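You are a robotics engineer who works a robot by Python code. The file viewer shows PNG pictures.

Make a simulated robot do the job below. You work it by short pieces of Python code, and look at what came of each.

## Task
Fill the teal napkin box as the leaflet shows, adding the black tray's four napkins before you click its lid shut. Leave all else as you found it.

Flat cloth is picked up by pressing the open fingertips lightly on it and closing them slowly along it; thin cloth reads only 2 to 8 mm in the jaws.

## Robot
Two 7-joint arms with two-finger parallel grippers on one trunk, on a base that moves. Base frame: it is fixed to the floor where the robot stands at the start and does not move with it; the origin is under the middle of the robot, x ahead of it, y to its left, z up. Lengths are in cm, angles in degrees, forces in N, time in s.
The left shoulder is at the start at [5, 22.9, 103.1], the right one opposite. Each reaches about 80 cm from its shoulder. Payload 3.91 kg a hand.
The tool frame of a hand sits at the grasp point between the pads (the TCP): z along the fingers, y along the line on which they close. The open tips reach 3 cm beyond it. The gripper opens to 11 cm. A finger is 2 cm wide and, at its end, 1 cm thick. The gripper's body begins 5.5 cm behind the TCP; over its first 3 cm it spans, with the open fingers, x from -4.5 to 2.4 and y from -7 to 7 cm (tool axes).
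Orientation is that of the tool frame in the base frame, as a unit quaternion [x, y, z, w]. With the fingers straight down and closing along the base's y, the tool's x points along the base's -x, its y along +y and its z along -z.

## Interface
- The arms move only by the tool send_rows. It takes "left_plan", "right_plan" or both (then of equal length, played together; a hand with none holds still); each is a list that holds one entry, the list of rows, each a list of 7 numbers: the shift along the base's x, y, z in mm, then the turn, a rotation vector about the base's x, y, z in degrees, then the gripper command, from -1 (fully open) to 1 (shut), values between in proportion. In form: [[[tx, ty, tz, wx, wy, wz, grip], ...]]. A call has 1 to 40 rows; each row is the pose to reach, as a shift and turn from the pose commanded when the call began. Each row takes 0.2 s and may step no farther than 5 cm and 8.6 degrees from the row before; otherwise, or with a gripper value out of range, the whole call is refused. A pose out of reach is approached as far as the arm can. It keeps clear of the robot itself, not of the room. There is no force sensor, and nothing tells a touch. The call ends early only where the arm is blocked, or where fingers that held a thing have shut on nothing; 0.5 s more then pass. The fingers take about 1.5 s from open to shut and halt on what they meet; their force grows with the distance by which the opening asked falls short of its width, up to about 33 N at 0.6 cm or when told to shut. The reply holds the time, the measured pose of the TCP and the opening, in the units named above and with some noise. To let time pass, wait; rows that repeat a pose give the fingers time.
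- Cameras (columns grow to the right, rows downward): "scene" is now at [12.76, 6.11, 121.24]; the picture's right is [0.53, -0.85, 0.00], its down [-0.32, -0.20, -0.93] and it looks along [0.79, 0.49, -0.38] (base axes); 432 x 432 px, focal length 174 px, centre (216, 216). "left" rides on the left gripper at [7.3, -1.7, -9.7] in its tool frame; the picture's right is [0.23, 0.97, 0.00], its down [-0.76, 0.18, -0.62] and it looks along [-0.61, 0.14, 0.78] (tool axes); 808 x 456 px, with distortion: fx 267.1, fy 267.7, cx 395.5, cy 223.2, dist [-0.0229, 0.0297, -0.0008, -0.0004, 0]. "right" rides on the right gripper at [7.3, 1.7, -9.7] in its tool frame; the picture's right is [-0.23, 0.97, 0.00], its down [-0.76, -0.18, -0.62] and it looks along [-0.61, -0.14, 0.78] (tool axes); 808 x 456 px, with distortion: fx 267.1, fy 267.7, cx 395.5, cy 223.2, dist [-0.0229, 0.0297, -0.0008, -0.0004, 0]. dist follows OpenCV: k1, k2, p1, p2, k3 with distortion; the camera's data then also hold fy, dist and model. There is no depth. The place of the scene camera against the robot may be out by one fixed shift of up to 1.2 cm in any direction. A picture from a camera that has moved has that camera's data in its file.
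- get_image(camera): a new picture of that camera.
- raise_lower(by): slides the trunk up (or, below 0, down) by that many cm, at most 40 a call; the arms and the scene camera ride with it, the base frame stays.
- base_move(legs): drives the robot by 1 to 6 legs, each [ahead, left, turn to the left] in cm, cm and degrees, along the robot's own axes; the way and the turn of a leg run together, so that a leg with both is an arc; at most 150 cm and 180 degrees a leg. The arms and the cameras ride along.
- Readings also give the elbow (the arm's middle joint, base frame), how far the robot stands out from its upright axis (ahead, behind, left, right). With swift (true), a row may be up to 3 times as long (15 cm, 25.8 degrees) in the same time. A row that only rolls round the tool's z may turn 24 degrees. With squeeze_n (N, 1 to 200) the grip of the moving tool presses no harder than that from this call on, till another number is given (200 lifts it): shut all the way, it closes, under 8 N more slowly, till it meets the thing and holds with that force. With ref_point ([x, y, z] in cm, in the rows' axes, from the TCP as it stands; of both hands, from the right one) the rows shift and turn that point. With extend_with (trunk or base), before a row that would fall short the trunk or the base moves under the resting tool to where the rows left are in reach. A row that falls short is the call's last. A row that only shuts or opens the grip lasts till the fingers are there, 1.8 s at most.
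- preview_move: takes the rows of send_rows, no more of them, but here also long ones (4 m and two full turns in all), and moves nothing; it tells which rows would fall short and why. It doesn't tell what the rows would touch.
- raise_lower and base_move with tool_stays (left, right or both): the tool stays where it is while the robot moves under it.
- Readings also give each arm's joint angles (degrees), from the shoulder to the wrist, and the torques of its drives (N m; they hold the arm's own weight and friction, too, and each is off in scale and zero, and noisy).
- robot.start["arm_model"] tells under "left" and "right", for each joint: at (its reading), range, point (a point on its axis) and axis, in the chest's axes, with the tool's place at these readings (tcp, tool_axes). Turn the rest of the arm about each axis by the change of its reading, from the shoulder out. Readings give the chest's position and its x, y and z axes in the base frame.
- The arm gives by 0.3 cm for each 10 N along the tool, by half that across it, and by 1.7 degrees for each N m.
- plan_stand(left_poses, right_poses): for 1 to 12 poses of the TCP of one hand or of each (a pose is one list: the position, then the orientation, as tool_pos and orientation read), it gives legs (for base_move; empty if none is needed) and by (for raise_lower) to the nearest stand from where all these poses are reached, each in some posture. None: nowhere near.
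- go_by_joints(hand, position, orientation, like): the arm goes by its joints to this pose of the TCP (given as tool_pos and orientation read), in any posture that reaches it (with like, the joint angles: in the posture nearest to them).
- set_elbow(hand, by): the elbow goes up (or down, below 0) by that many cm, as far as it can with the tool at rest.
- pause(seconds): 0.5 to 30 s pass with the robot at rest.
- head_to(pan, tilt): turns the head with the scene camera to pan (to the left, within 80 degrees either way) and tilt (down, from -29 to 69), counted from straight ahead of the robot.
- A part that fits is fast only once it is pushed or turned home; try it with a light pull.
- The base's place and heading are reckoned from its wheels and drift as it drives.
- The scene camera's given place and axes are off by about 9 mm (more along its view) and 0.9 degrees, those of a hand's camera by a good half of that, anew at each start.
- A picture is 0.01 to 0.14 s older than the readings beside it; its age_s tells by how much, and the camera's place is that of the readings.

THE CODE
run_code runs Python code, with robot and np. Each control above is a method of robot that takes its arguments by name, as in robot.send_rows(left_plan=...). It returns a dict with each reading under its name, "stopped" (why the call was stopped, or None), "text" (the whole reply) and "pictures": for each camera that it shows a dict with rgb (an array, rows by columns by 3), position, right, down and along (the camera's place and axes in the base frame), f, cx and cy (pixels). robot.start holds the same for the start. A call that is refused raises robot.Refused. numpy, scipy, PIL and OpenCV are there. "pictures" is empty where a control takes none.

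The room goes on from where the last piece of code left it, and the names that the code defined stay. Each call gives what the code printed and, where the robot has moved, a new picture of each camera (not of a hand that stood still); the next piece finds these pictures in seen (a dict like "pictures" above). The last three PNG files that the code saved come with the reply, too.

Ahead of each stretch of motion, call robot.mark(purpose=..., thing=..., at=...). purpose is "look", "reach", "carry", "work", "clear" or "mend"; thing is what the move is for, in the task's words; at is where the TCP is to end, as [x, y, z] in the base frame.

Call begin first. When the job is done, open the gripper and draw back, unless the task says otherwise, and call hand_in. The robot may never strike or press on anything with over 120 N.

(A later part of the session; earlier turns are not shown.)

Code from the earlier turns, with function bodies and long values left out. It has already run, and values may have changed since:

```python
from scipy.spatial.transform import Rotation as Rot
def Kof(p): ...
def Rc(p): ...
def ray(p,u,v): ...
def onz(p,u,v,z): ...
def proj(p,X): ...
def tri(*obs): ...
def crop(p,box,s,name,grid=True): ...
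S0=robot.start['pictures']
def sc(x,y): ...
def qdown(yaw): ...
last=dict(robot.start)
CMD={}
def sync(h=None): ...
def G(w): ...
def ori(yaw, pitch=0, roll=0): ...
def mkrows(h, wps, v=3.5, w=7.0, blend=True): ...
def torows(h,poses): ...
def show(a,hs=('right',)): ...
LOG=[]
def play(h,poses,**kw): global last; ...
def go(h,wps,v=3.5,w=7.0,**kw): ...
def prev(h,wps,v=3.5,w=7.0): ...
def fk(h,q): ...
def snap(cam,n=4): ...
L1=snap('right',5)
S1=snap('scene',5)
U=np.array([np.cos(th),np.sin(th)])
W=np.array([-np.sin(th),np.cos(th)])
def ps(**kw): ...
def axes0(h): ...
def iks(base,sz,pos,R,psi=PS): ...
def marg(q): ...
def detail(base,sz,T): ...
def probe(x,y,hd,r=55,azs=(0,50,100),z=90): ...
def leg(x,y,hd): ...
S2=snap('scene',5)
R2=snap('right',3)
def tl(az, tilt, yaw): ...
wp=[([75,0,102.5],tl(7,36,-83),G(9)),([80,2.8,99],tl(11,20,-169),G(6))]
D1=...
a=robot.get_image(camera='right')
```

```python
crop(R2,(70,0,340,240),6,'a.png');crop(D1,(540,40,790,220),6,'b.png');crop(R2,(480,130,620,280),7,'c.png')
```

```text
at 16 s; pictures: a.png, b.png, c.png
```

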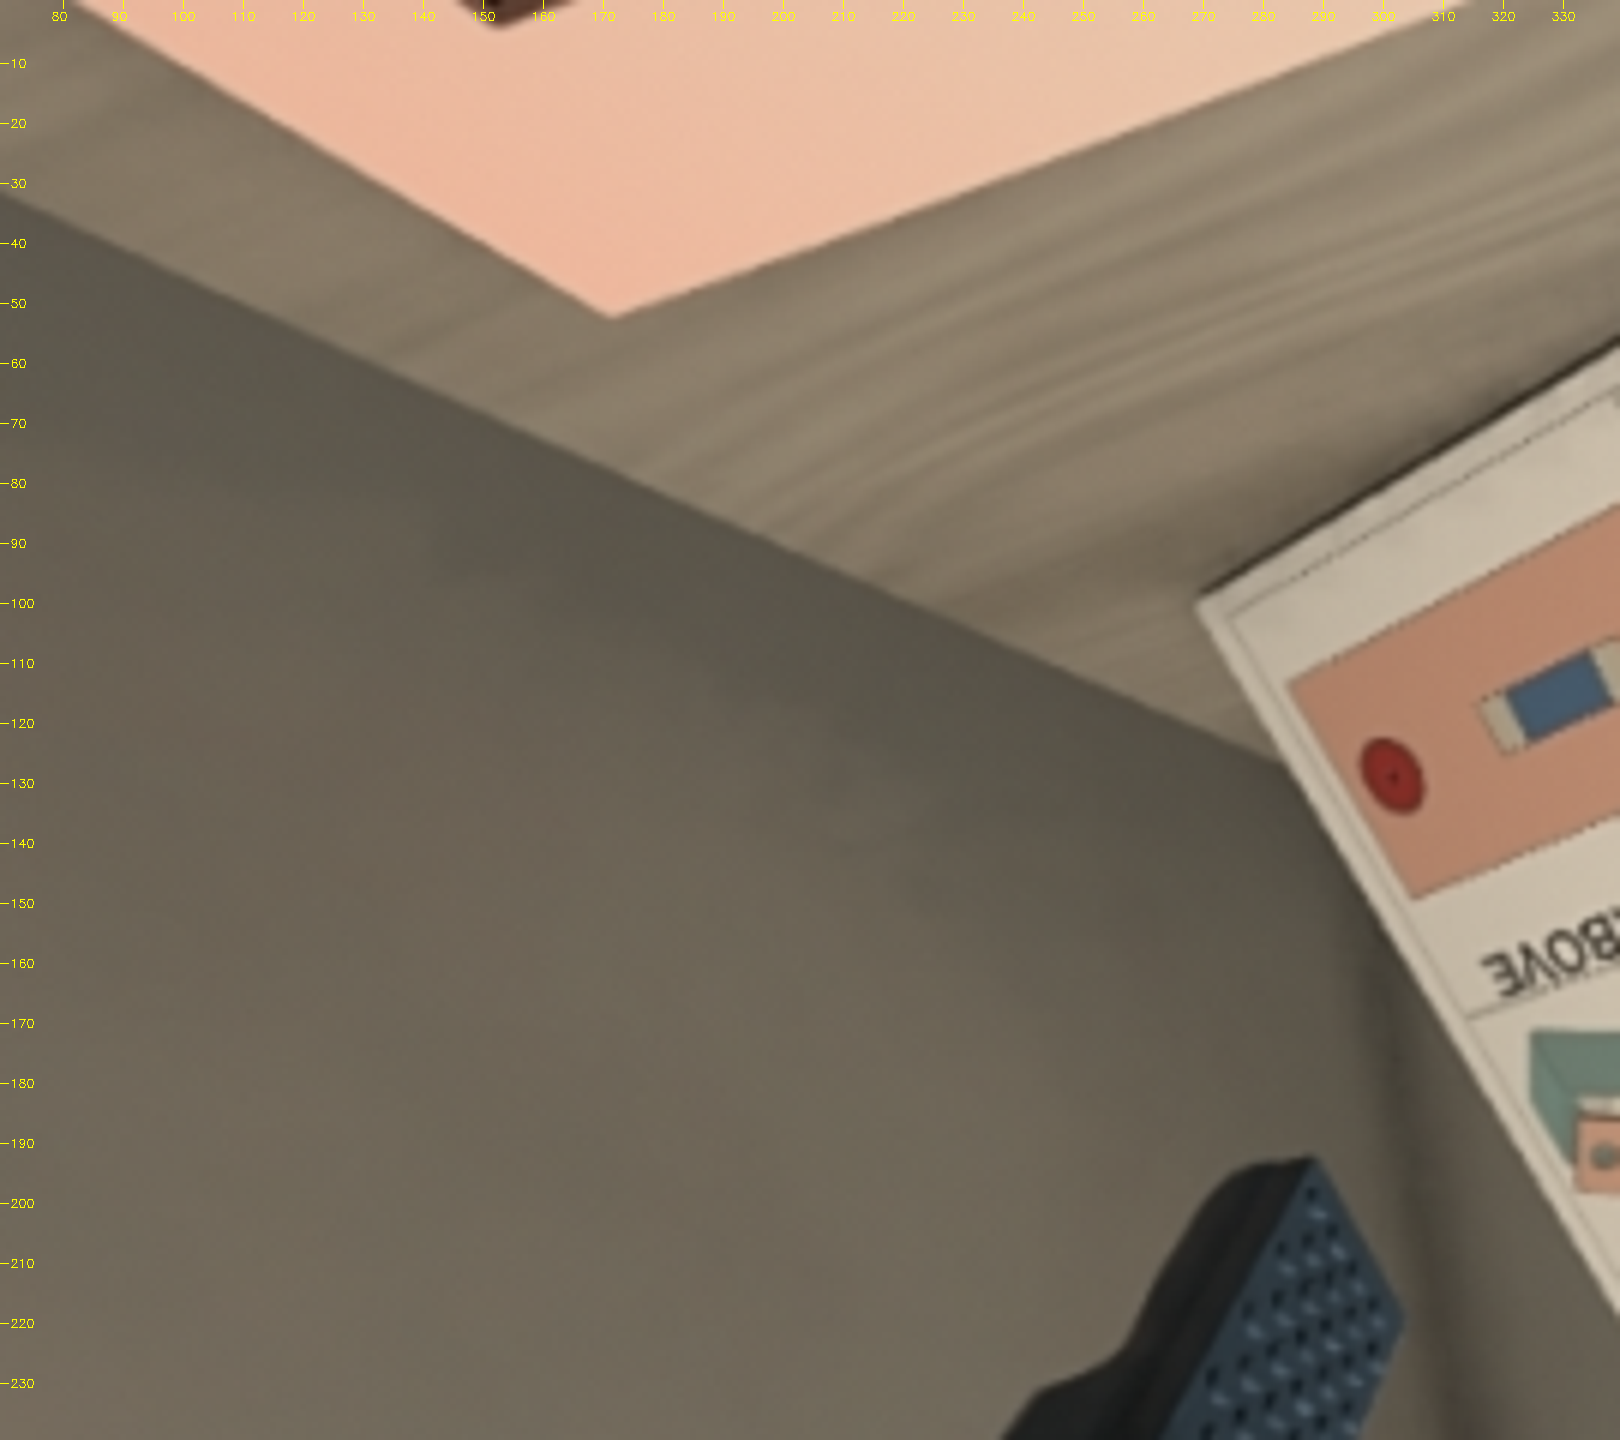

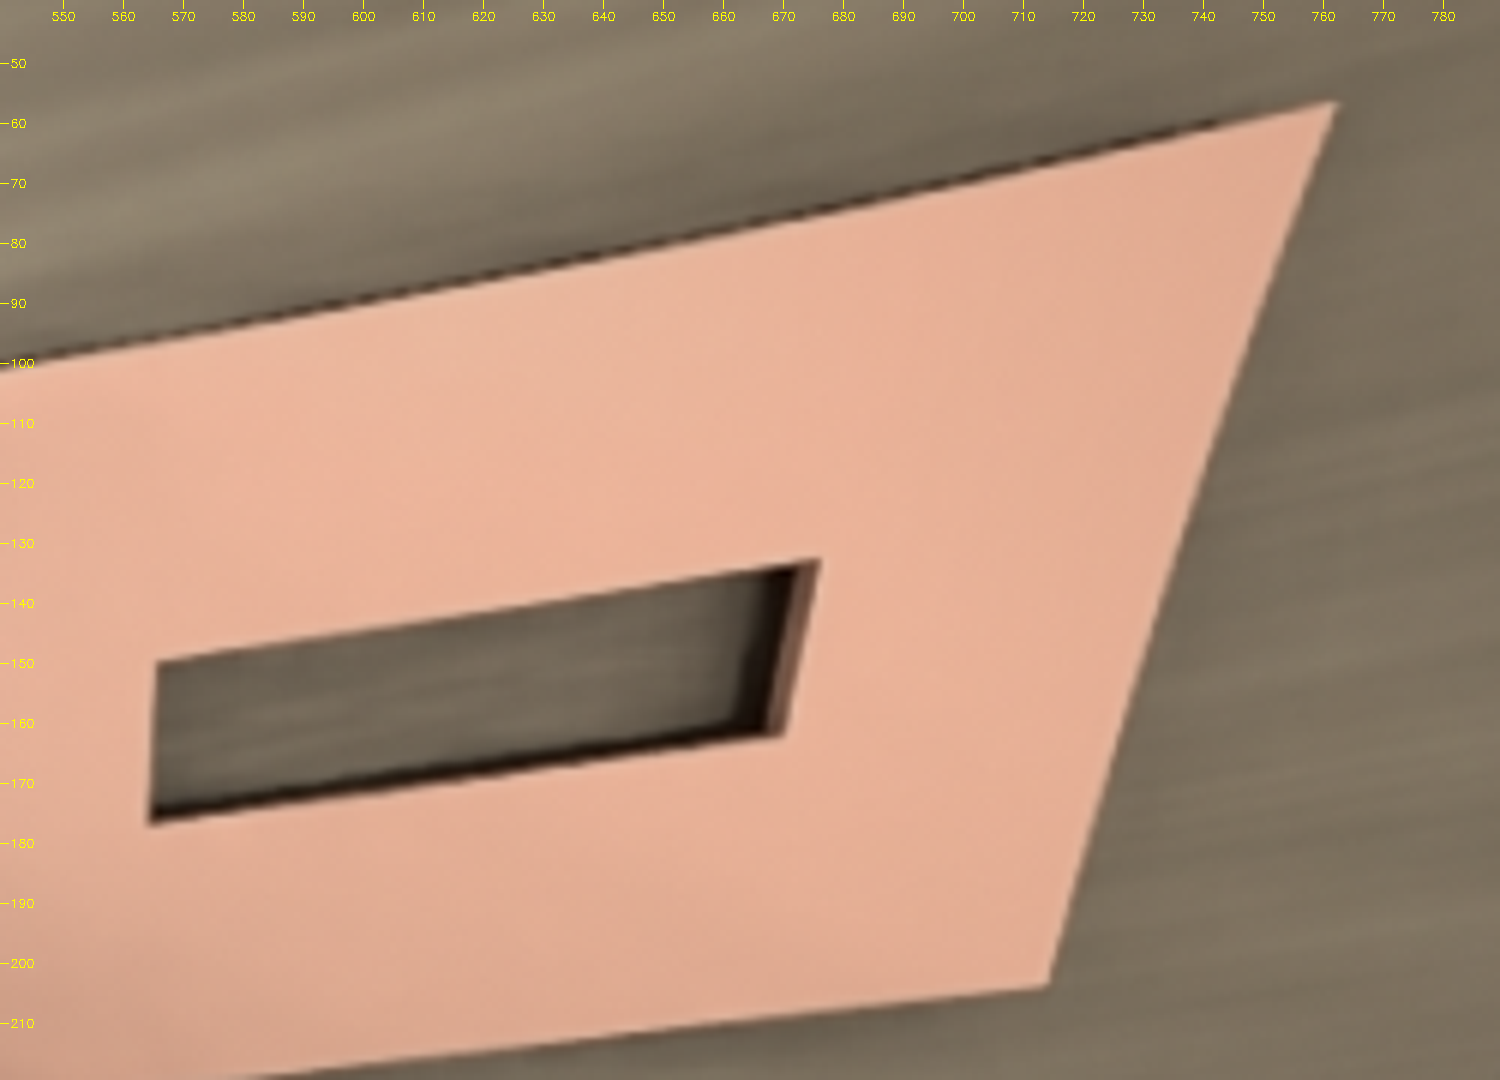

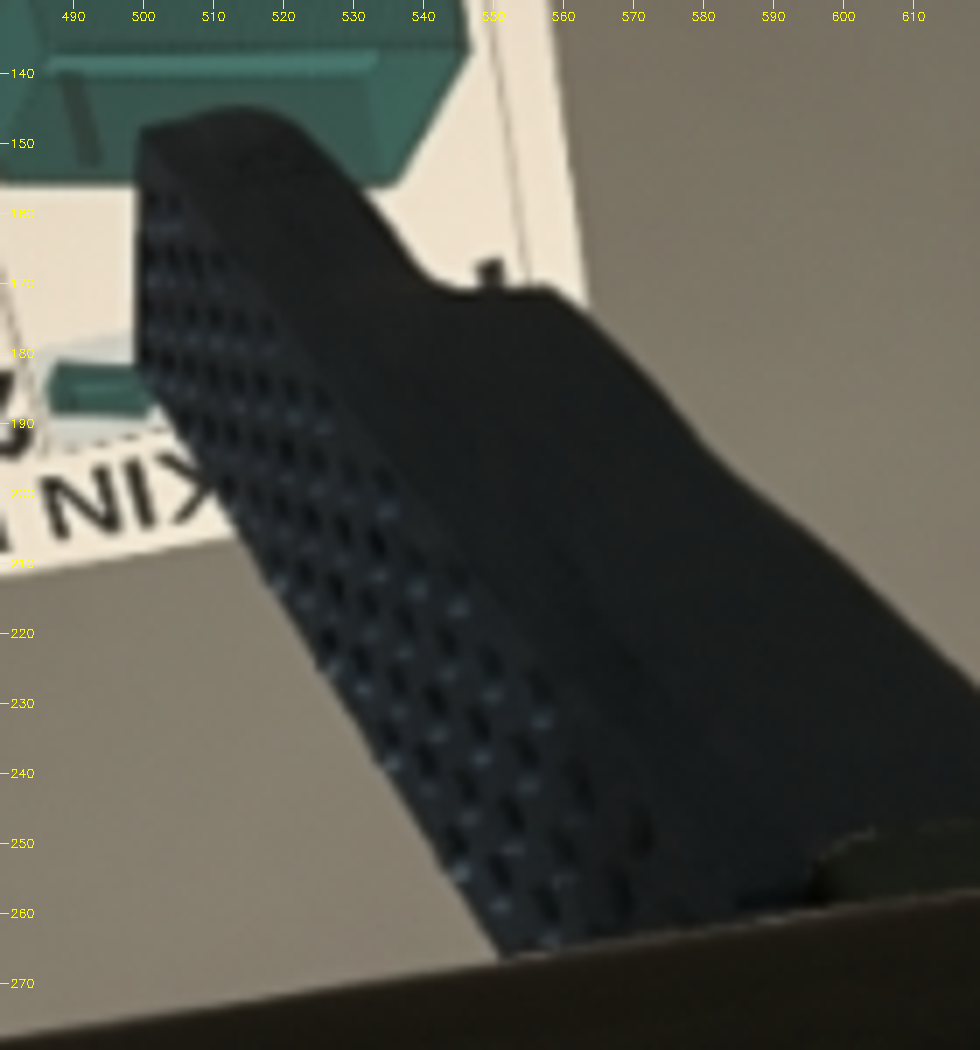

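```python
from scipy.optimize import least_squares
def cp(x0,y0,s_): return lambda X,Y:(x0+X/s_-.5,y0+Y/s_-.5)
# nominal mount
Rt=Rot.from_quat(robot.start['right_orientation']);print(Rt.inv().apply(S0['right']['position']-robot.start['right_tool_pos']));
Rt=Rot.from_quat(last['right_orientation']);print(Rt.inv().apply(D1['position']-last['right_tool_pos']));print((Rt.inv().as_matrix()@Rc(D1)).round(4).tolist())
print(LOG[-1]['text']); print(last['pictures'].keys())
print((Rot.from_quat(robot.start['right_orientation']).inv().as_matrix()@Rc(S0['right'])).round(4).tolist())
print(robot.get_image(camera='right')['text'])
```

```text
[ 7.36  1.56 -9.59]
[ 7.41  1.63 -9.66]
[[-0.2243, -0.762, -0.6076], [0.9745, -0.1737, -0.1419], [0.0027, -0.6239, 0.7815]]
time: 16.3
left_tool_pos: [45.09, 61.9, 101.84]
left_orientation: [-0.189, 0.982, 0.0, 0.0]
left_grip_width: 11.0
left_joint angles: [-19.1, 118.3, 29.3, 105.2, 117.6, -90.0, 27.1]
left_joint torques: [6.8, 8.42, 5.31, -3.06, 0.01, -0.08, -0.08]
left_elbow: [15.01, 63.07, 120.09]
right_tool_pos: [79.96, 2.62, 98.89]
right_orientation: [0.981, 0.091, 0.172, -0.016]
right_grip_width: 6.13
right_joint angles: [98.1, 59.3, -80.1, 104.1, -98.3, 93.9, 54.4]
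right_joint torques: [9.98, -2.18, 6.74, 0.19, -0.47, -0.09, 0.07]
right_elbow: [61.06, -24.69, 108.48]
right joints allow a turn about the tool's z of: [120.0, -220.0]
trunk travel left (down, up): [-27.8, 22.5]
robot x, y, heading: [22.37, 12.53, 21.9]
stands out: [55.2, 29.5, 56.9, 55.1]
chest position: [22.35, 12.49, 105.75]
chest axes: [[0.9297, 0.3682, 0.0], [-0.3682, 0.9297, 0.0], [0.0, 0.0, 1.0]]
head pan, tilt: [-50.0, 38.1]
dict_keys([])
[[-0.2267, -0.7605, -0.6085], [0.9739, -0.1766, -0.1422], [0.0005, -0.6248, 0.7808]]
taken
at 16 s; pictures: none, as the robot has not moved
```

```python
pp=[robot.get_image(camera='right')['pictures']['right'] for _ in range(12)]
print(np.array([q['position'] for q in pp]).std(0),np.array([q['position'] for q in pp]).mean(0),np.degrees(np.array([q['along'] for q in pp]).std(0)))
a_=np.radians(13.05);b_=np.arccos(.7812)
MR=np.array([[-np.sin(a_),np.cos(a_),0],[-np.cos(b_)*np.cos(a_),-np.cos(b_)*np.sin(a_),-np.sin(b_)],[-np.sin(b_)*np.cos(a_),-np.sin(b_)*np.sin(a_),np.cos(b_)]]).T
MT=np.array([7.31,1.69,-9.68])
TC={k:D1[k] for k in('f','fy','cx','cy','dist')};TC.update(position=MT,right=MR[:,0],down=MR[:,1],along=MR[:,2])
CAL=np.zeros(6)
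def cal(p,c=None):
    c=CAL if c is None else c
    q=dict(p);R=Rc(p);q['position']=np.array(p['position'])+R@c[:3];R=R@Rot.from_rotvec(np.radians(c[3:])).as_matrix()
    q['right'],q['down'],q['along']=R.T;return q
def toolof(p):
    R=Rot.from_matrix(Rc(p)@MR.T);return np.array(p['position'])-R.apply(MT),R
A=cp(70,0,6);B=cp(480,130,7);C=cp(280,140,7);E=cp(410,0,10);F=cp(240,0,9);H_=cp(540,40,6)
FING=[((1,-10.97/2),A(1313,1156)),((-1,-10.97/2),A(1407,1320)),((1,10.97/2),B(140,127)),((-1,10.97/2),B(136,370)),((1,-6.13/2),C(357,306)),((-1,-6.13/2),C(444,503)),((1,6.13/2),C(1193,127))]
for (x,y),uv in FING: print(proj(TC,[x,y,3])[0],np.array(uv))
TR=[[(R2,*E(*a)),(D1,*F(*b))] for a,b in[((1083,555),(118,113)),((1211,232),(189,490)),((1030,382),(328,314)),((1000,457),(315,230)),((740,491),(663,135)),((757,422),(663,219)),((240,88),(1350,436)),((386,402),(1163,165)),((466,334),(1238,1028))]]
TR+=[[(R2,*A(611,320)),(D1,*H_(1338,101))],[(R2,*A(497,31)),(D1,*H_(822,558))]]
LIDC=[(452.3,115.6),H_(1338,101),H_(1048,986),(461.5,233.5)]
def resid(x,verbose=False):
    c=x[:6];out=[x[:3]/.35,x[3:6]/.35,[(x[6]-1)/.1,(x[7]-3)/.1,x[8]/.05]]
    tc=cal(TC,c)
    f=np.concatenate([(proj(tc,[a*x[6],b+np.sign(b)*x[8],x[7]])[0]-uv)/.6 for (a,b),uv in FING]);out.append(f)
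    t=[]
    for tr in TR:
        ob=[(cal(p,c),u,v) for p,u,v in tr];X,_=tri(*ob)
        t+= [(proj(p,X)[0]-[u,v])/.8 for p,u,v in ob]
        if verbose: print(X,_)
    out.append(np.concatenate(t))
    Q=np.array([onz(cal(D1,c),*uv,79) for uv in LIDC])[:,:2];out.append((Q[0]+Q[2]-Q[1]-Q[3])/.08)
    if verbose: print(f*.6,Q,out[-1]*.08)
    return np.concatenate(out)
sol=least_squares(resid,np.r_[np.zeros(6),1,3,0]);print(sol.x,sol.cost,np.sqrt(np.diag(np.linalg.inv(sol.jac.T@sol.jac))));resid(sol.x,True);CAL=sol.x[:6]
```

```text
[0. 0. 0.] [ 83.88   1.69 110.5 ] [0. 0. 0.]
[294.98 189.71] [288.33 192.17]
[310.12 217.72] [304.  219.5]
[498.68 146.75] [499.5  147.64]
[498.36 181.33] [498.93 182.36]
[336.12 180.98] [330.5  183.21]
[348.43 210.3 ] [342.93 211.36]
[449.88 156.98] [449.93 157.64]
[-0.03 -0.05  0.26  0.13  0.72  0.16  0.97  2.96  0.08] 6.50688541587201 [0.04 0.07 0.11 0.2  0.14 0.1  0.02 0.1  0.03]
[92.01 13.13 88.16] [0.01, 0.01]
[90.07 14.19 85.99] [0.02, 0.02]
[91.19 12.48 86.47] [0.02, 0.02]
[91.61 12.21 87.01] [0.0, 0.0]
[92.41  9.44 86.23] [0.02, 0.02]
[92.01  9.66 85.69] [0.01, 0.01]
[91.43  4.11 80.68] [0.02, 0.02]
[92.82  5.5  83.89] [0.01, 0.01]
[85.17  4.59 88.21] [0.01, 0.01]
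[ 88.44 -27.43  80.92] [0.02, 0.02]
[ 82.89 -23.54  80.92] [0.03, 0.03]
[ 0.17 -0.17 -0.12  0.2  -0.15 -0.08 -0.16 -0.63  0.14 -0.16  0.17  0.69
 -0.12  0.3 ] [[ 85.31  -2.36]
 [ 88.74 -29.32]
 [ 75.2  -30.98]
 [ 71.73  -4.05]] [0.03 0.03]
at 16 s; pictures: none, as the robot has not moved
```

```python
d1=cal(D1)
Pb=onz(d1,*F(1238,1028),88.21);Pf=onz(d1,*C(899,764),88.21);print(Pb,Pf,(Pb+Pf)/2,np.linalg.norm(Pb-Pf),np.degrees(np.arctan2(*(Pb-Pf)[1::-1])))
print('thick',np.linalg.norm(onz(d1,*F(1217,1035),88.2)-onz(d1,*F(1260,1023),88.2)))
for z in(81.5,82): print('stand',[onz(d1,*uv,z) for uv in(F(1088,990),F(1406,908),C(1001,652),C(785,691))],'slot',onz(d1,*F(1290,1040),z))
Q=np.array([onz(d1,*uv,80.92) for uv in LIDC]);print(Q,np.linalg.norm(Q-np.roll(Q,1,0),axis=1))
Q=np.array([onz(d1,*H_(*uv),80.92) for uv in[(156,662),(822,558),(785,737),(147,827)]]);print(Q,np.linalg.norm(Q-np.roll(Q,1,0),axis=1))
print('table edge',[(onz(d1,*uv,79.8),onz(d1,*uv,79.8)[:2]@U) for uv in[(782,246),(640,256),(160,336),(5,367)]])
tc=cal(TC)
def onx(p,u,v,x):
    o,r_=ray(p,u,v);return o+r_*(x-o[0])/r_[0]
for uv in[(240,106),(300,125),(430,275),(550,287),(720,465),(870,585),(978,690)]: print('finger',onx(tc,*B(*uv),1.0))
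```

```text
[85.17  4.6  88.21] [73.84  2.34 88.21] [79.51  3.47 88.21] 11.554355274264148 11.257070784730471
thick 0.3847487462648657
stand [array([86.02,  7.13, 81.5 ]), array([86.74,  3.55, 81.5 ]), array([72.8 ,  0.83, 81.5 ]), array([72.11,  4.4 , 81.5 ])] slot [85.44  4.89 81.5 ]
stand [array([85.98,  7.04, 82.  ]), array([86.69,  3.52, 82.  ]), array([73.  ,  0.85, 82.  ]), array([72.32,  4.36, 82.  ])] slot [85.41  4.83 82.  ]
[[ 85.22  -2.11  80.92]
 [ 88.44 -27.41  80.92]
 [ 75.73 -28.97  80.92]
 [ 72.47  -3.7   80.92]] [12.85 25.51 12.81 25.48]
[[ 81.63 -13.73  80.92]
 [ 82.89 -23.5   80.92]
 [ 80.09 -23.86  80.92]
 [ 78.82 -14.08  80.92]] [2.83 9.85 2.82 9.86]
table edge [(array([ 70.63, -37.27,  79.8 ]), np.float64(62.39935352812248)), (array([ 69.17, -24.82,  79.8 ]), np.float64(63.298427609733444)), (array([55.41, 40.25, 79.8 ]), np.float64(61.97320330162852)), (array([50.36, 64.23, 79.8 ]), np.float64(61.506179903228066))]
finger [1.   6.23 2.89]
finger [1.   6.46 2.44]
finger [1.  6.4 0.3]
finger [ 1.    6.89 -0.06]
finger [ 1.    6.82 -1.88]
finger [ 1.    6.91 -2.88]
finger [ 1.    6.9  -3.61]
at 16 s; pictures: none, as the robot has not moved
```

```python
robot.mark(purpose="reach",thing="divider",at=[79,3.8,88.3])
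go('right',[([79.3,3.6,94],tl(11.2,20,191.2),G(4)),([79,3.8,88.3],None,G(3))],v=2.5)
D2=snap('right');crop(D2,(280,0,560,300),4,'a.png')
print(proj(cal(D2),[Pb,Pf]))
```

```text
t 18.1 stopped None
right [79.08, 3.47, 88.07] [0.98, 0.095, 0.171, -0.016] w 2.92 err [ 0.08 -0.33 -0.23] [-0.1   0.19 -0.14]
  q [88.1, 61.0, -87.1, 109.8, -107.7, 81.4, 60.2] tau [10.19, 0.21, 7.23, 0.63, -0.32, 0.03, 0.04] elbow [60.65, -25.25, 105.13] chest [22.35, 12.48, 105.71]
[[362.26  64.54]
 [418.95 316.22]]
at 18 s; pictures: scene, right, a.png
```

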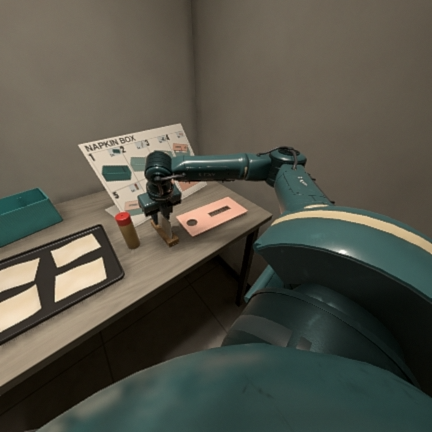

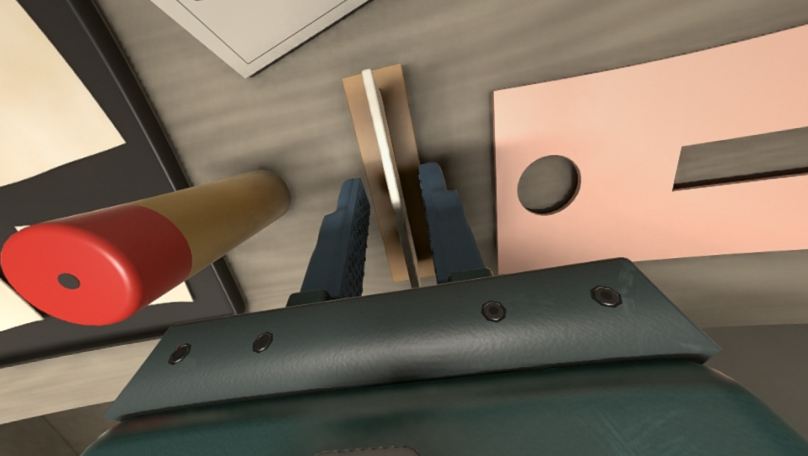

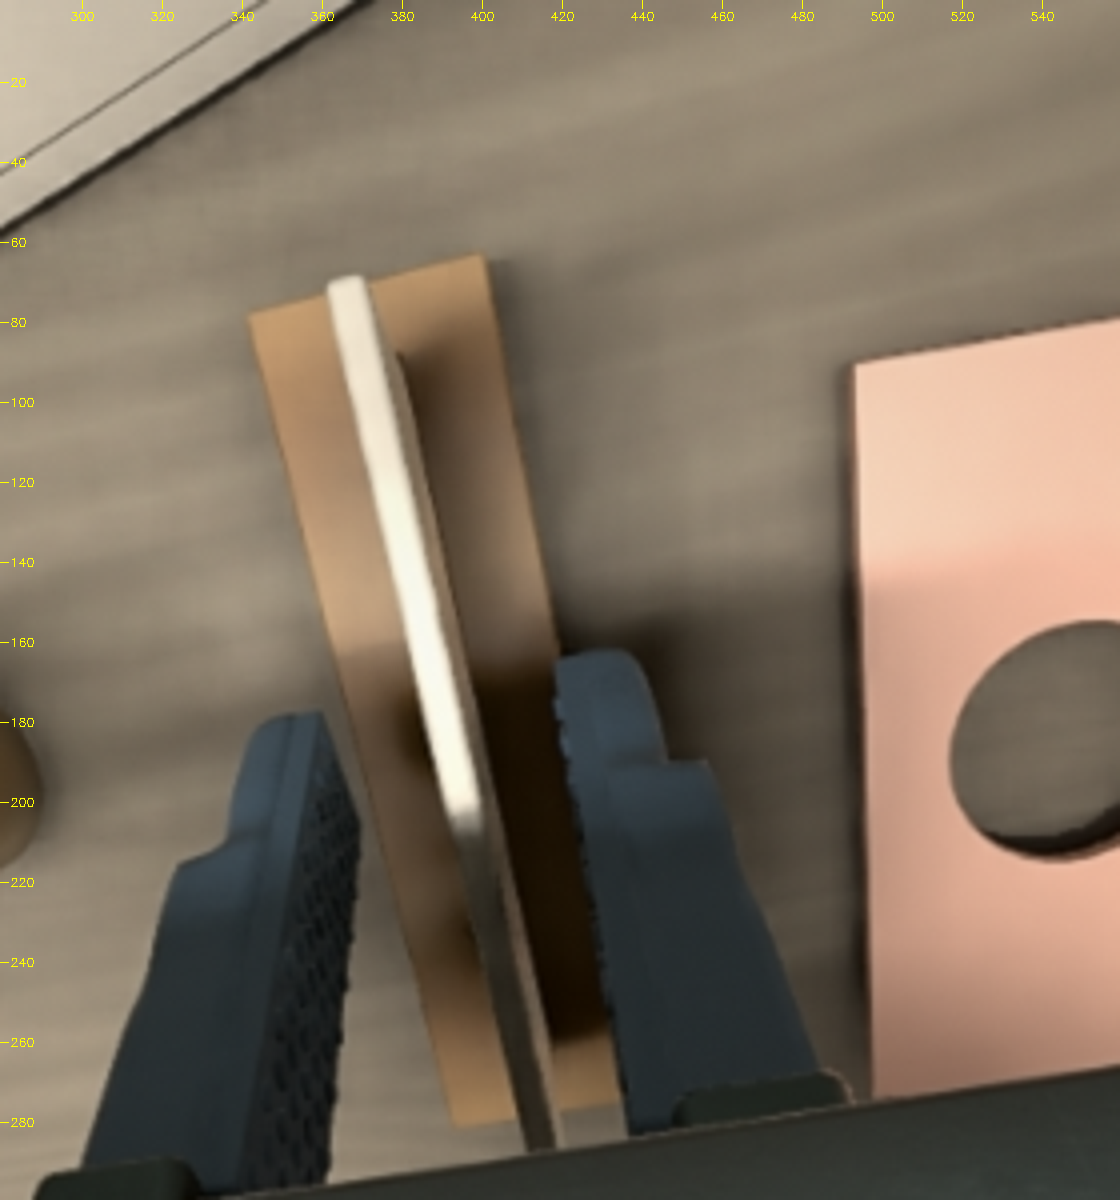

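```python
def grip(h,g,n=1,**kw):
    p,R,g0=CMD[h]; return play(h,[(p,R,g0+(g-g0)*(i+1)/n) for i in range(n)],**kw)
grip('right',1)
D3=snap('right');crop(D3,(280,0,560,300),4,'a.png')
```

```text
t 18.9 stopped None
right [79.08, 3.51, 88.09] [0.98, 0.098, 0.172, -0.017] w 0.32 err [ 0.08 -0.29 -0.21] [-0.04  0.09  0.22]
  q [88.1, 61.0, -87.1, 109.8, -107.6, 81.3, 60.1] tau [9.19, 0.63, 7.0, 0.78, -0.41, 0.13, 0.07] elbow [60.65, -25.25, 105.13] chest [22.35, 12.49, 105.71]
at 19 s; pictures: scene, right, a.png
```

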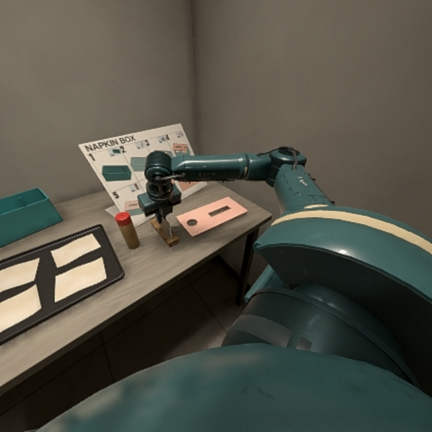

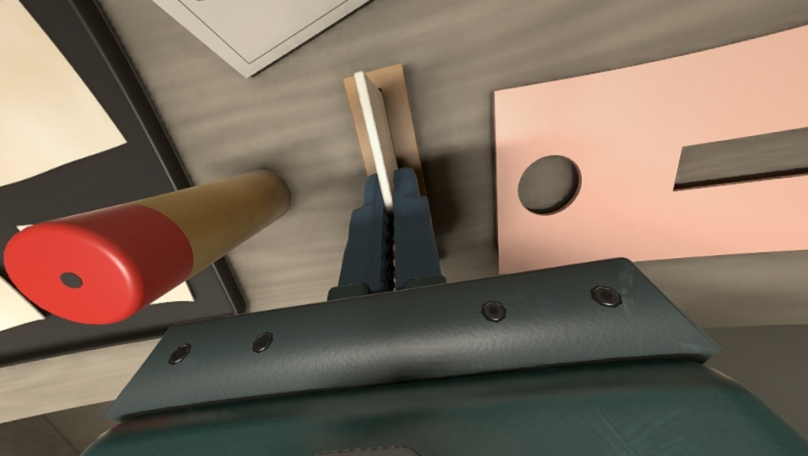

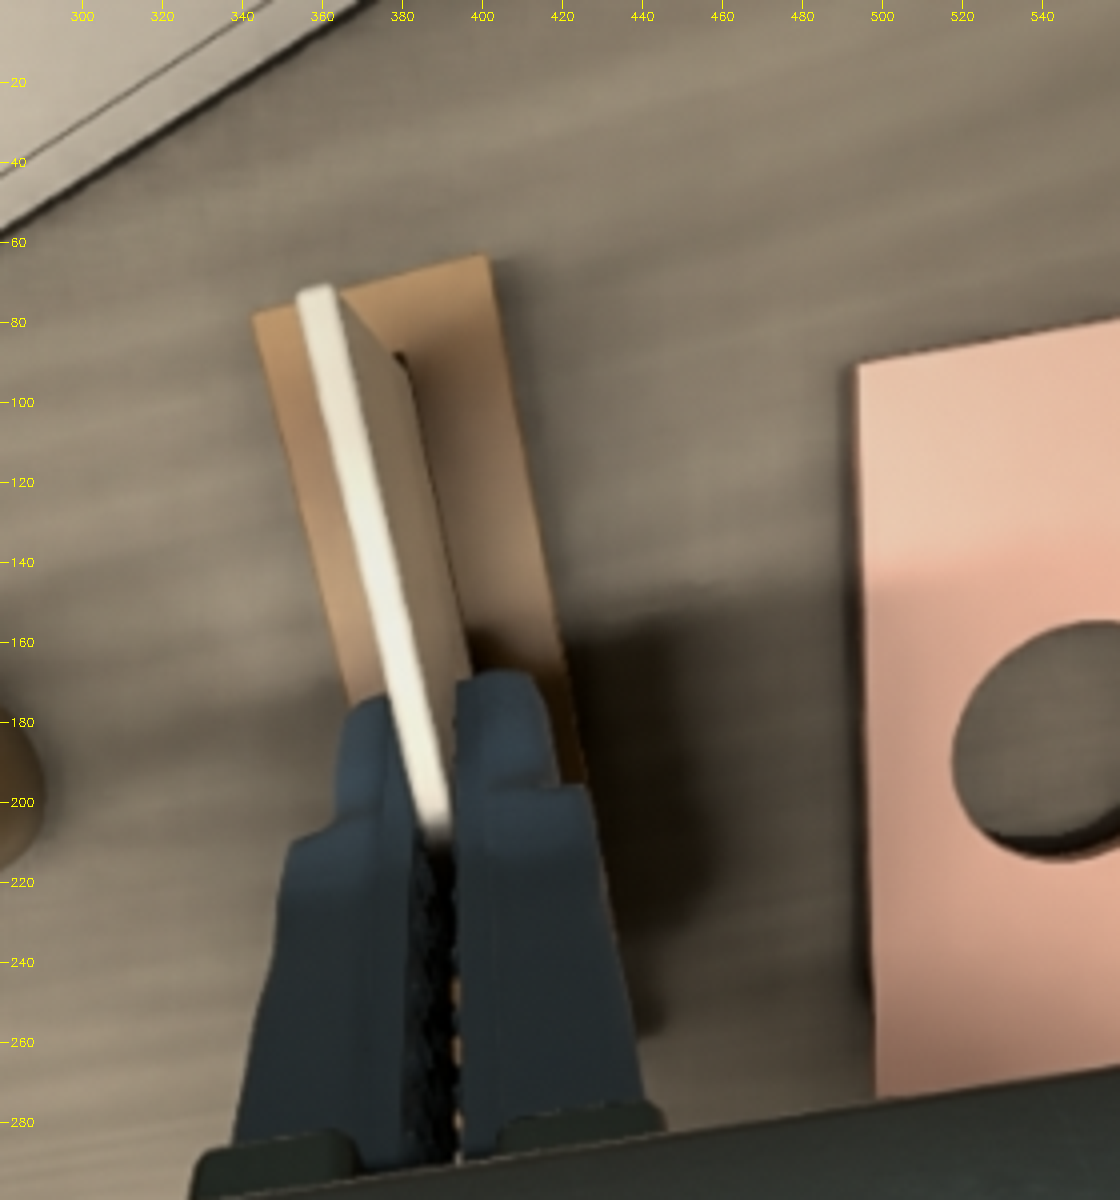

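```python
robot.mark(purpose="carry",thing="divider",at=[106,44,88.5])
a=robot.raise_lower(by=14);last.update(a);print(a['text'])
D4=snap('right');crop(D4,(330,50,440,200),8,'a.png')
for hd in(30,60):
    for ax,ay in((15,7.5),(15,15),(15,22.5),(22.5,30),(22.5,22.5),(22.5,15),(22.5,7.5),(22.5,0)):
        p=Rot.from_euler('z',21.9,degrees=True).apply([ax,ay,0])[:2]+[22.37,12.53]
        probe(round(p[0],2),round(p[1],2),21.9+hd,54,z=96.5)
```

```text
time: 21.2
left_tool_pos: [45.04, 61.9, 115.77]
left_orientation: [-0.189, 0.982, 0.0, 0.0]
left_grip_width: 11.0
left_joint angles: [-19.1, 118.4, 29.3, 105.1, 117.8, -90.0, 27.1]
left_joint torques: [7.32, 8.48, 5.59, -3.08, 0.1, -0.16, -0.12]
left_elbow: [14.73, 62.92, 134.09]
right_tool_pos: [79.13, 3.55, 102.22]
right_orientation: [0.98, 0.096, 0.172, -0.015]
right_grip_width: 0.33
right_joint angles: [88.2, 61.0, -87.1, 109.8, -107.6, 81.5, 60.2]
right_joint torques: [10.45, -0.22, 7.19, 0.89, -0.33, 0.05, 0.05]
right_elbow: [60.69, -25.01, 119.16]
trunk travel left (down, up): [-41.8, 8.5]
robot x, y, heading: [22.37, 12.53, 21.9]
stands out: [54.7, 29.5, 56.9, 55.4]
chest position: [22.43, 12.38, 119.77]
chest axes: [[0.9297, 0.3682, -0.0002], [-0.3682, 0.9297, 0.0], [0.0002, 0.0001, 1.0]]
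head pan, tilt: [-50.0, 38.1]
(np.float64(33.49), np.float64(25.08), 51.9, 54) 37.6 -> legs: [[15.0, 7.5, 0.0], [0.0, 0.0, 30.0]] by: 0.0 u,w (np.float64(16.139668620323267), np.float64(4.556434661679297))
(np.float64(30.69), np.float64(32.04), 51.9, 54) 36.2 -> legs: [[15.0, 15.0, 0.0], [0.0, 0.0, 30.0]] by: 0.0 u,w (np.float64(17.5450284797162), np.float64(11.923589042144462))
(np.float64(27.9), np.float64(39.0), 51.9, 54) 34.7 -> legs: [[15.0, 22.5, 0.0], [0.0, 0.0, 30.0]] by: 0.0 u,w (np.float64(18.950388339109136), np.float64(19.290743422609626))
(np.float64(32.06), np.float64(48.76), 51.9, 54) 40.6 -> legs: [[22.5, 30.0, 0.0], [0.0, 0.0, 30.0]] by: 0.0 u,w (np.float64(27.722902578967233), np.float64(25.252537943681858))
(np.float64(34.85), np.float64(41.8), 51.9, 54) 42.1 -> legs: None by: None u,w None
(np.float64(37.65), np.float64(34.84), 51.9, 54) 43.5 -> legs: None by: None u,w None
(np.float64(40.45), np.float64(27.88), 51.9, 54) 45.0 -> legs: None by: None u,w None
(np.float64(43.25), np.float64(20.92), 51.9, 54) 46.4 -> legs: None by: None u,w None
(np.float64(33.49), np.float64(25.08), 81.9, 54) 37.6 -> legs: [[15.0, 7.5, 0.0], [0.0, 0.0, 60.0]] by: 0.0 u,w (np.float64(16.139668620323267), np.float64(4.556434661679297))
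(np.float64(30.69), np.float64(32.04), 81.9, 54) 36.2 -> legs: [[15.0, 15.0, 0.0], [0.0, 0.0, 60.0]] by: 0.0 u,w (np.float64(17.5450284797162), np.float64(11.923589042144462))
(np.float64(27.9), np.float64(39.0), 81.9, 54) 34.7 -> legs: [[15.0, 22.5, 0.0], [0.0, 0.0, 60.0]] by: 0.0 u,w (np.float64(18.950388339109136), np.float64(19.290743422609626))
(np.float64(32.06), np.float64(48.76), 81.9, 54) 40.6 -> legs: None by: None u,w None
(np.float64(34.85), np.float64(41.8), 81.9, 54) 42.1 -> legs: None by: None u,w None
(np.float64(37.65), np.float64(34.84), 81.9, 54) 43.5 -> legs: None by: None u,w None
(np.float64(40.45), np.float64(27.88), 81.9, 54) 45.0 -> legs: None by: None u,w None
(np.float64(43.25), np.float64(20.92), 81.9, 54) 46.4 -> legs: None by: None u,w None
at 21 s; pictures: scene, right, left, a.png
```

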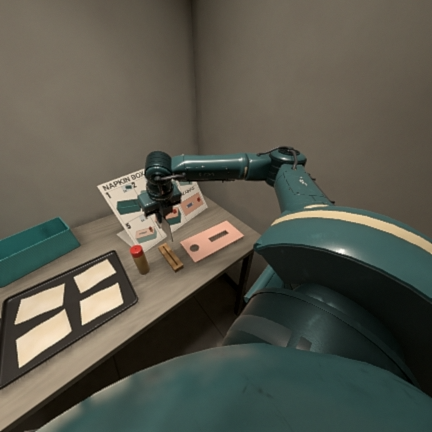

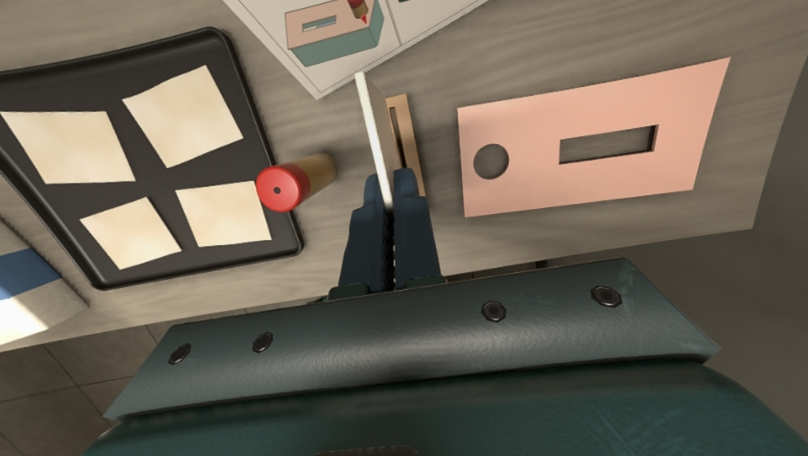

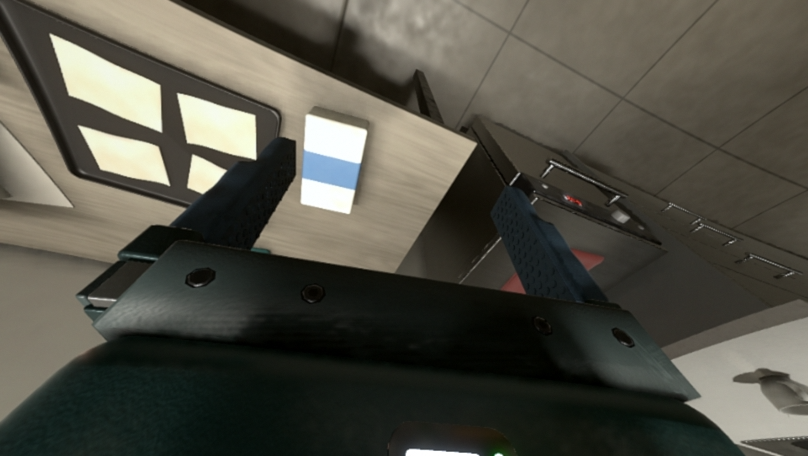

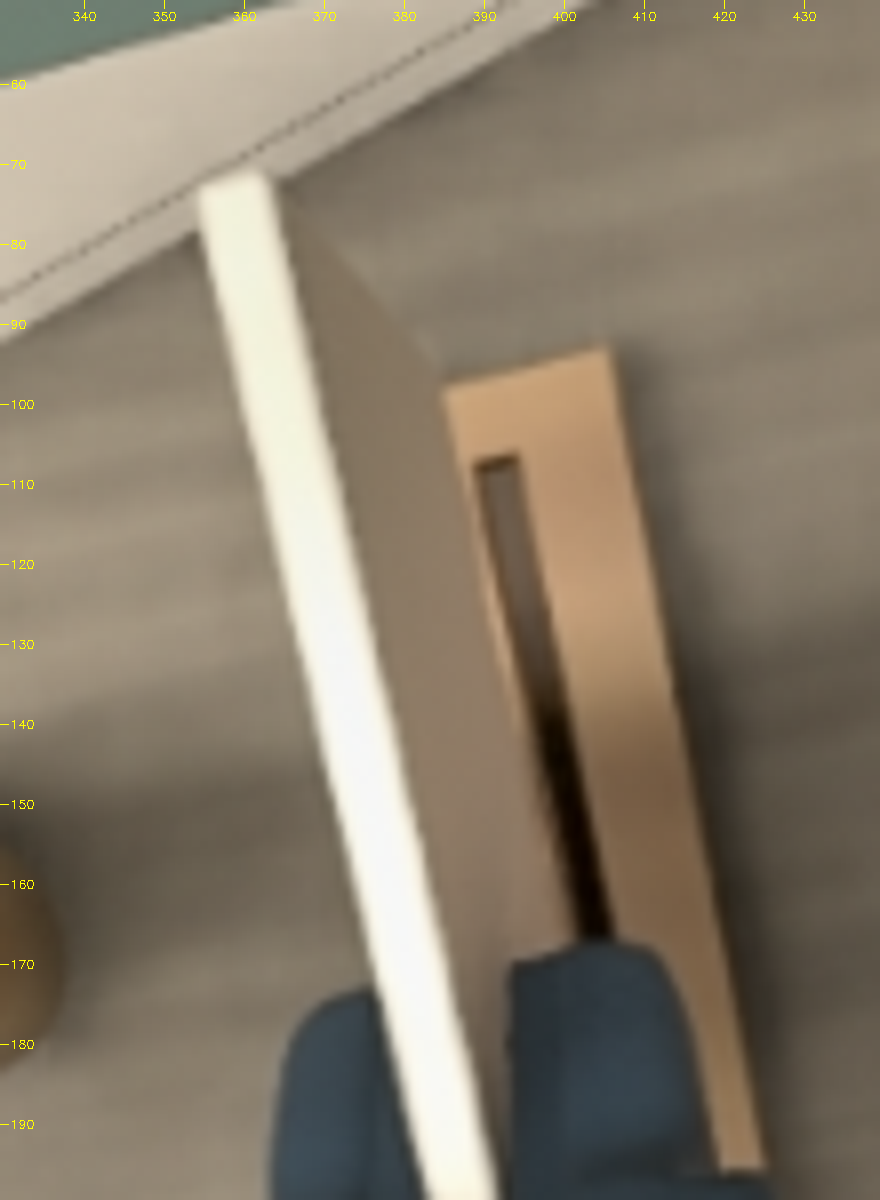

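```python
r2=cal(R2);d4=cal(D4);l1=cal(L1);d2=cal(D2)
print('box botFR',onz(r2,633,9,80),'botBR',onz(r2,611,49,80),'topBR',onz(r2,619,98,89.5),'topFR',onz(r2,639.5,74,89.5),'front edge',onz(r2,807,11.5,89.5))
print('L1: botFR',onz(l1,630,11,80),'topBR',onz(l1,615,99,89.5))
print('jar top',tri((d1,247.3,213.8),(d2,69,281),(d4,277,190)))
P=np.array([tri(*[(cal(p),u,v) for p,u,v in tr])[0] for tr in TR[:8]]);c=P.mean(0);n=np.linalg.svd(P-c)[2][2];print(n)
def onpl(p,u,v,c,n):
    o,r_=ray(p,u,v);return o+r_*((c-o)@n)/(r_@n)
print('leaf TL',onpl(r2,566,200,c,n),'TR',onpl(r2,350,235,c,n),'BL',onpl(d1,299.3,108,c,n),'BR',onpl(r2,268.5,100.5,c,n))
print('tray',[onz(d4,*uv,81) for uv in[(222,25),(304,254),(97,291)]])
print('naps',[onz(d4,*uv,80.5) for uv in[(185,118),(72,148),(222,214),(131,234)]])
```

```text
box botFR [103.28  35.71  80.  ] botBR [114.1   40.45  80.  ] topBR [114.16  40.54  89.5 ] topFR [103.92  35.97  89.5 ] front edge [98.57 48.02 89.5 ]
L1: botFR [104.    36.11  80.  ] topBR [114.52  40.33  89.5 ]
jar top (array([78.35, 13.99, 92.33]), [0.09, 0.14, 0.08])
[-0.78 -0.37  0.5 ]
leaf TL [100.47  20.23 106.77] TR [118.01 -17.95 106.26] BL [86.48 13.95 80.15] BR [104.33 -24.59  79.88]
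tray [array([93.78, 23.06, 81.  ]), array([67.07, 17.76, 81.  ]), array([60.57, 50.5 , 81.  ])]
naps [array([84.82, 30.39, 80.5 ]), array([81.25, 45.66, 80.5 ]), array([72.67, 28.72, 80.5 ]), array([69.65, 42.75, 80.5 ])]
at 21 s; pictures: none, as the robot has not moved
```

```python
bn=np.array([np.cos(np.radians(24)),np.sin(np.radians(24)),0]);bl=np.array([-bn[1],bn[0],0]);bc=np.array([104,49.5,0]);Z=np.array([0,0,1.])
T=dict(divB=(bc-7*bl+88.5*Z,tl(24,20,204)),divA=(bc-7*bl+102*Z,tl(24,20,204)),
 pakP=([65,62.5,84],ori(204)),pakU=([65,62.5,98],ori(204)),pakB=(bc+2.7*bl+84.5*Z,ori(294)),pakA=(bc+2.7*bl+98*Z,ori(294)),
 n1=([72.7,28.7,83],ori(200)),n2=([69.6,42.7,83],ori(200)),n3=([84.8,30.4,83],ori(200)),n1u=([80,33,98],ori(200)),
 lidP=([78,-16.5,83.2],ori(97)),lidU=([78,-16.5,97],ori(97)),lidM=([72,12,98],ori(200)),lidB=(bc+4*bn+92*Z,ori(294)),jarP=([78.35,14,91],ori(200)),jarU=([82,25,103],ori(200)),jarB=(bc-9.5*bl+92*Z,ori(201)))
for hd,w_,sz in((45,22,119.8),(52,28,119.8),(40,18,119.8)):
    xy=40*U+w_*W;print(hd,w_,sz,xy);detail((*xy,hd),sz,T)
```

```text
45 22 119.8 [35.17 29.11]
   divB d 53.6 m 55 psi (-29, 135) [  75.   49.  -91.   65. -108.   60.   43.] [ 85.  16. 114.]
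   divA d 51.9 m 43 psi (-29, 125) [ 95.  52. -98.  71. -99.  72.  42.] [ 86.  14. 121.]
   pakP d 50.1 m 31 psi (35, 145) [  68.    8.  -92.   78. -110.   81.   93.] [ 77.  35. 108.]
   pakU d 47.2 m 32 psi (55, 145) [  94.    9. -100.   86.  -85.   81.   98.] [ 79.  36. 122.]
   pakB far 61.9
   pakA d 59.8 m 30 psi (-29, 140) [  90.   24. -100.   32.  -81.   85.  -62.] [ 83.  29. 119.]
   n1 d 28.0 m 11 psi (55, 115) [ -11.   47.  -16.  133. -140.  100.   65.] [69. -1. 98.]
   n2 d 35.0 m 26 psi (55, 130) [  50.   44.  -81.  118. -124.   87.   98.] [ 82.  16. 105.]
   n3 d 37.5 m 32 psi (55, 119) [  19.   65.  -40.  112. -119.   83.   62.] [ 79.   1. 107.]
   n1u d 30.2 m 16 psi (65, 110) [ 53.  71. -55. 128. -99.  97.  78.] [ 82.   3. 114.]
   lidP d 43.9 m 17 psi (50, 75) [ -45.   20.   76.   96. -131.   98.   66.] [ 50.  -7. 100.]
   lidU d 40.4 m 5 psi (59, 59) [ -60.   27.   90.  105. -113.  110.   76.] [ 50. -11. 106.]
   lidM d 17.9 m -10 psi None [ -45.   34.   61.  154. -107.  122.   37.] [ 57.  -9. 102.]
   lidB far 63.7
   jarP d 25.5 m 6 psi (55, 80) [ -41.   40.   41.  138. -123.  108.   34.] [ 60.  -8. 102.]
   jarU d 28.5 m 12 psi (70, 85) [ -6.  83.  14. 132. -90. 101.  66.] [ 78.  -4. 116.]
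   jarB d 59.0 m 36 psi (-29, 140) [ 84.  39. -98.  38. -83.  79.  23.] [ 85.  22. 117.]
52 28 119.8 [34.04 35.  ]
   divB d 50.2 m 57 psi (-29, 125) [  72.   70.  -90.   77. -106.   56.   42.] [ 85.  17. 116.]
   divA d 48.3 m 42 psi (-29, 110) [ 102.   73. -105.   83.  -99.   71.   40.] [ 85.  15. 121.]
   pakP d 42.4 m 42 psi (50, 140) [  77.   26. -105.  100. -106.   72.  106.] [ 82.  40. 113.]
   pakU d 39.0 m 36 psi (59, 145) [ 101.   28. -107.  108.  -85.   75.  107.] [ 82.  39. 124.]
   pakB d 57.3 m 46 psi (-29, 140) [  77.   45. -101.   48.  -83.   69.  -59.] [ 85.  30. 114.]
   pakA d 55.0 m 35 psi (35, 130) [  97.   50. -110.   59.  -78.   80.  -55.] [ 86.  28. 122.]
   n1 d 25.3 m 5 psi (50, 100) [ -39.   27.   20.  139. -146.  102.   40.] [57.  3. 97.]
   n2 d 29.1 m 13 psi (55, 119) [   2.   47.  -31.  131. -139.  100.   81.] [74. 13. 98.]
   n3 d 35.0 m 26 psi (55, 105) [ -31.   58.   15.  118. -124.   87.   48.] [ 72.   3. 105.]
   n1u d 26.3 m 7 psi (65, 85) [ -26.   67.   31.  137. -103.  107.   66.] [ 76.   4. 109.]
   lidP d 50.4 m 19 psi (35, 75) [ -46.   22.   90.   76. -134.   96.   51.] [ 53.   1. 100.]
   lidU d 47.4 m 5 psi (50, 55) [ -61.   26.  101.   86. -120.  110.   59.] [ 53.  -3. 107.]
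   lidM d 21.4 m -3 psi None [ -58.   16.   83.  147. -106.  117.   13.] [ 48.  -1. 104.]
   lidB d 59.4 m 33 psi (-29, 140) [ 81.  42. -91.  35. -88.  80. -69.] [ 85.  32. 116.]
   jarP d 27.4 m 10 psi (55, 70) [ -56.   26.   63.  134. -119.  104.   16.] [ 53.  -2. 104.]
   jarU d 26.9 m 5 psi (70, 70) [-55.  61.  72. 135. -93. 110.  50.] [ 71.  -1. 112.]
   jarB d 55.8 m 40 psi (-29, 130) [  87.   62. -105.   56.  -81.   75.   24.] [ 86.  22. 119.]
40 18 119.8 [35.92 25.18]
   divB d 56.7 m 49 psi (-29, 140) [  73.   32.  -82.   51. -113.   64.   39.] [ 84.  16. 112.]
   divA d 55.1 m 45 psi (-29, 135) [  96.   36. -102.   59.  -94.   70.   41.] [ 85.  15. 122.]
   pakP d 55.3 m 15 psi (20, 140) [  67.   -8.  -89.   58. -112.   82.   83.] [ 72.  34. 108.]
   pakU d 52.8 m 18 psi (45, 145) [ 87.  -5. -92.  68. -92.  87.  89.] [ 75.  34. 118.]
   pakB far 65.6
   pakA far 63.6
   n1 d 31.1 m 18 psi (55, 125) [  17.   48.  -46.  126. -134.   97.   77.] [ 75.  -1. 100.]
   n2 d 39.5 m 37 psi (50, 135) [  72.   30. -102.  107. -112.   75.  102.] [ 83.  17. 111.]
   n3 d 40.2 m 39 psi (50, 125) [  59.   58.  -84.  105. -112.   75.   69.] [ 83.   2. 111.]
   n1u d 33.9 m 24 psi (65, 125) [ 85.  58. -90. 120. -94.  88.  83.] [ 85.   3. 118.]
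   lidP d 40.1 m 19 psi (50, 80) [ -47.   23.   65.  105. -128.   96.   78.] [ 48. -13. 100.]
   lidU d 36.3 m 5 psi (59, 65) [ -61.   32.   83.  115. -109.  108.   88.] [ 49. -17. 107.]
   lidM d 17.8 m -10 psi None [ -28.   48.   36.  154. -107.  122.   56.] [ 64. -13. 102.]
   lidB far 67.3
   jarP d 26.0 m 7 psi (55, 95) [ -24.   51.   19.  137. -122.  108.   47.] [ 65. -12. 102.]
   jarU d 31.0 m 17 psi (70, 105) [ 81.  74. -76. 127. -88.  96.  72.] [ 81.  -5. 119.]
   jarB far 61.9
at 21 s; pictures: none, as the robot has not moved
```

```python
a=robot.base_move(legs=[leg(33.2,40.8,50)]);last.update(a);print(a['stopped'],a['text']);sync()
```

```text
None time: 23.7
left_tool_pos: [29.45, 94.66, 115.84]
left_orientation: [-0.424, 0.906, 0.0, 0.0]
left_grip_width: 11.0
left_joint angles: [-19.1, 118.5, 29.3, 105.1, 117.8, -90.1, 27.1]
left_joint torques: [6.96, 8.64, 5.58, -2.94, 0.08, -0.07, -0.13]
left_elbow: [2.88, 81.08, 134.23]
right_tool_pos: [87.15, 59.64, 102.22]
right_orientation: [0.926, 0.335, 0.162, -0.058]
right_grip_width: 0.33
right_joint angles: [88.3, 61.0, -87.1, 109.8, -107.5, 81.5, 60.2]
right_joint torques: [9.99, -0.93, 6.98, 0.67, -0.41, 0.1, 0.12]
right_elbow: [84.76, 25.64, 119.34]
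trunk travel left (down, up): [-41.7, 8.6]
robot x, y, heading: [33.24, 40.7, 50.3]
stands out: [54.7, 29.5, 56.9, 55.3]
chest position: [33.19, 40.31, 119.58]
chest axes: [[0.6418, 0.7668, -0.0004], [-0.7668, 0.6418, -0.0004], [0.0, 0.0006, 1.0]]
head pan, tilt: [-49.9, 38.1]
at 24 s; pictures: scene, right, left
```

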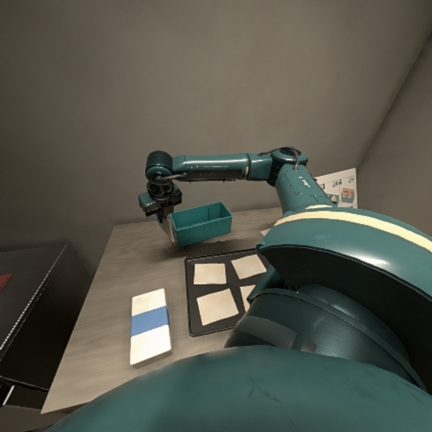

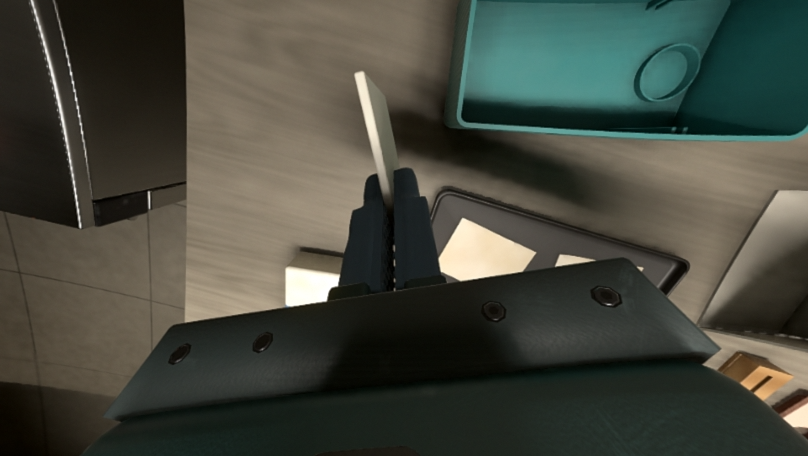

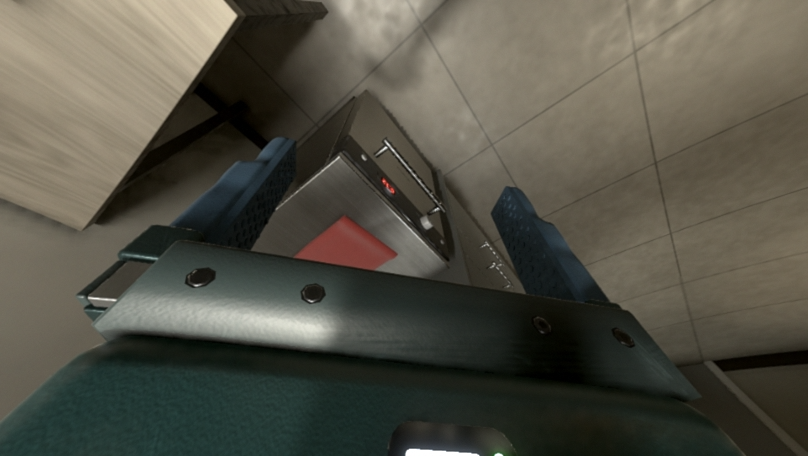

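```python
def snapr(n=4):
    p=snap('right',n);p['cmd']=(CMD['right'][0].copy(),CMD['right'][1]);p['q']=list(last['right_joint angles']);p['read']=(np.array(last['right_tool_pos']),Rot.from_quat(last['right_orientation']));p['chest']=last['chest position'];return p
B1=snapr();S3=snap('scene');b1=cal(B1)
print('rim',onz(b1,458,127,89.5),onz(b1,800,140,89.5),'groove',onz(b1,680,129,87.5),onz(b1,653,9,80.4))
go('right',[([101.5,49,100],tl(24,20,204),None)])
B2=snapr();crop(B2,(200,0,680,260),3.3,'a.png')
```

```text
rim [92.87 57.44 89.5 ] [102.99  34.6   89.5 ] groove [101.37  40.34  87.5 ] [110.9   45.38  80.4 ]
t 25.5 stopped None
right [101.46, 48.93, 100.11] [0.964, 0.202, 0.171, -0.035] w 0.33 err [-0.04 -0.07  0.11] [-0.04 -0.13 -0.35]
  q [83.3, 73.6, -84.9, 93.2, -106.9, 74.9, 48.0] tau [8.79, 0.18, 6.98, 0.88, -0.47, -0.12, 0.12] elbow [83.22, 19.16, 118.47] chest [33.21, 40.3, 119.58]
at 25 s; pictures: scene, right, a.png
```

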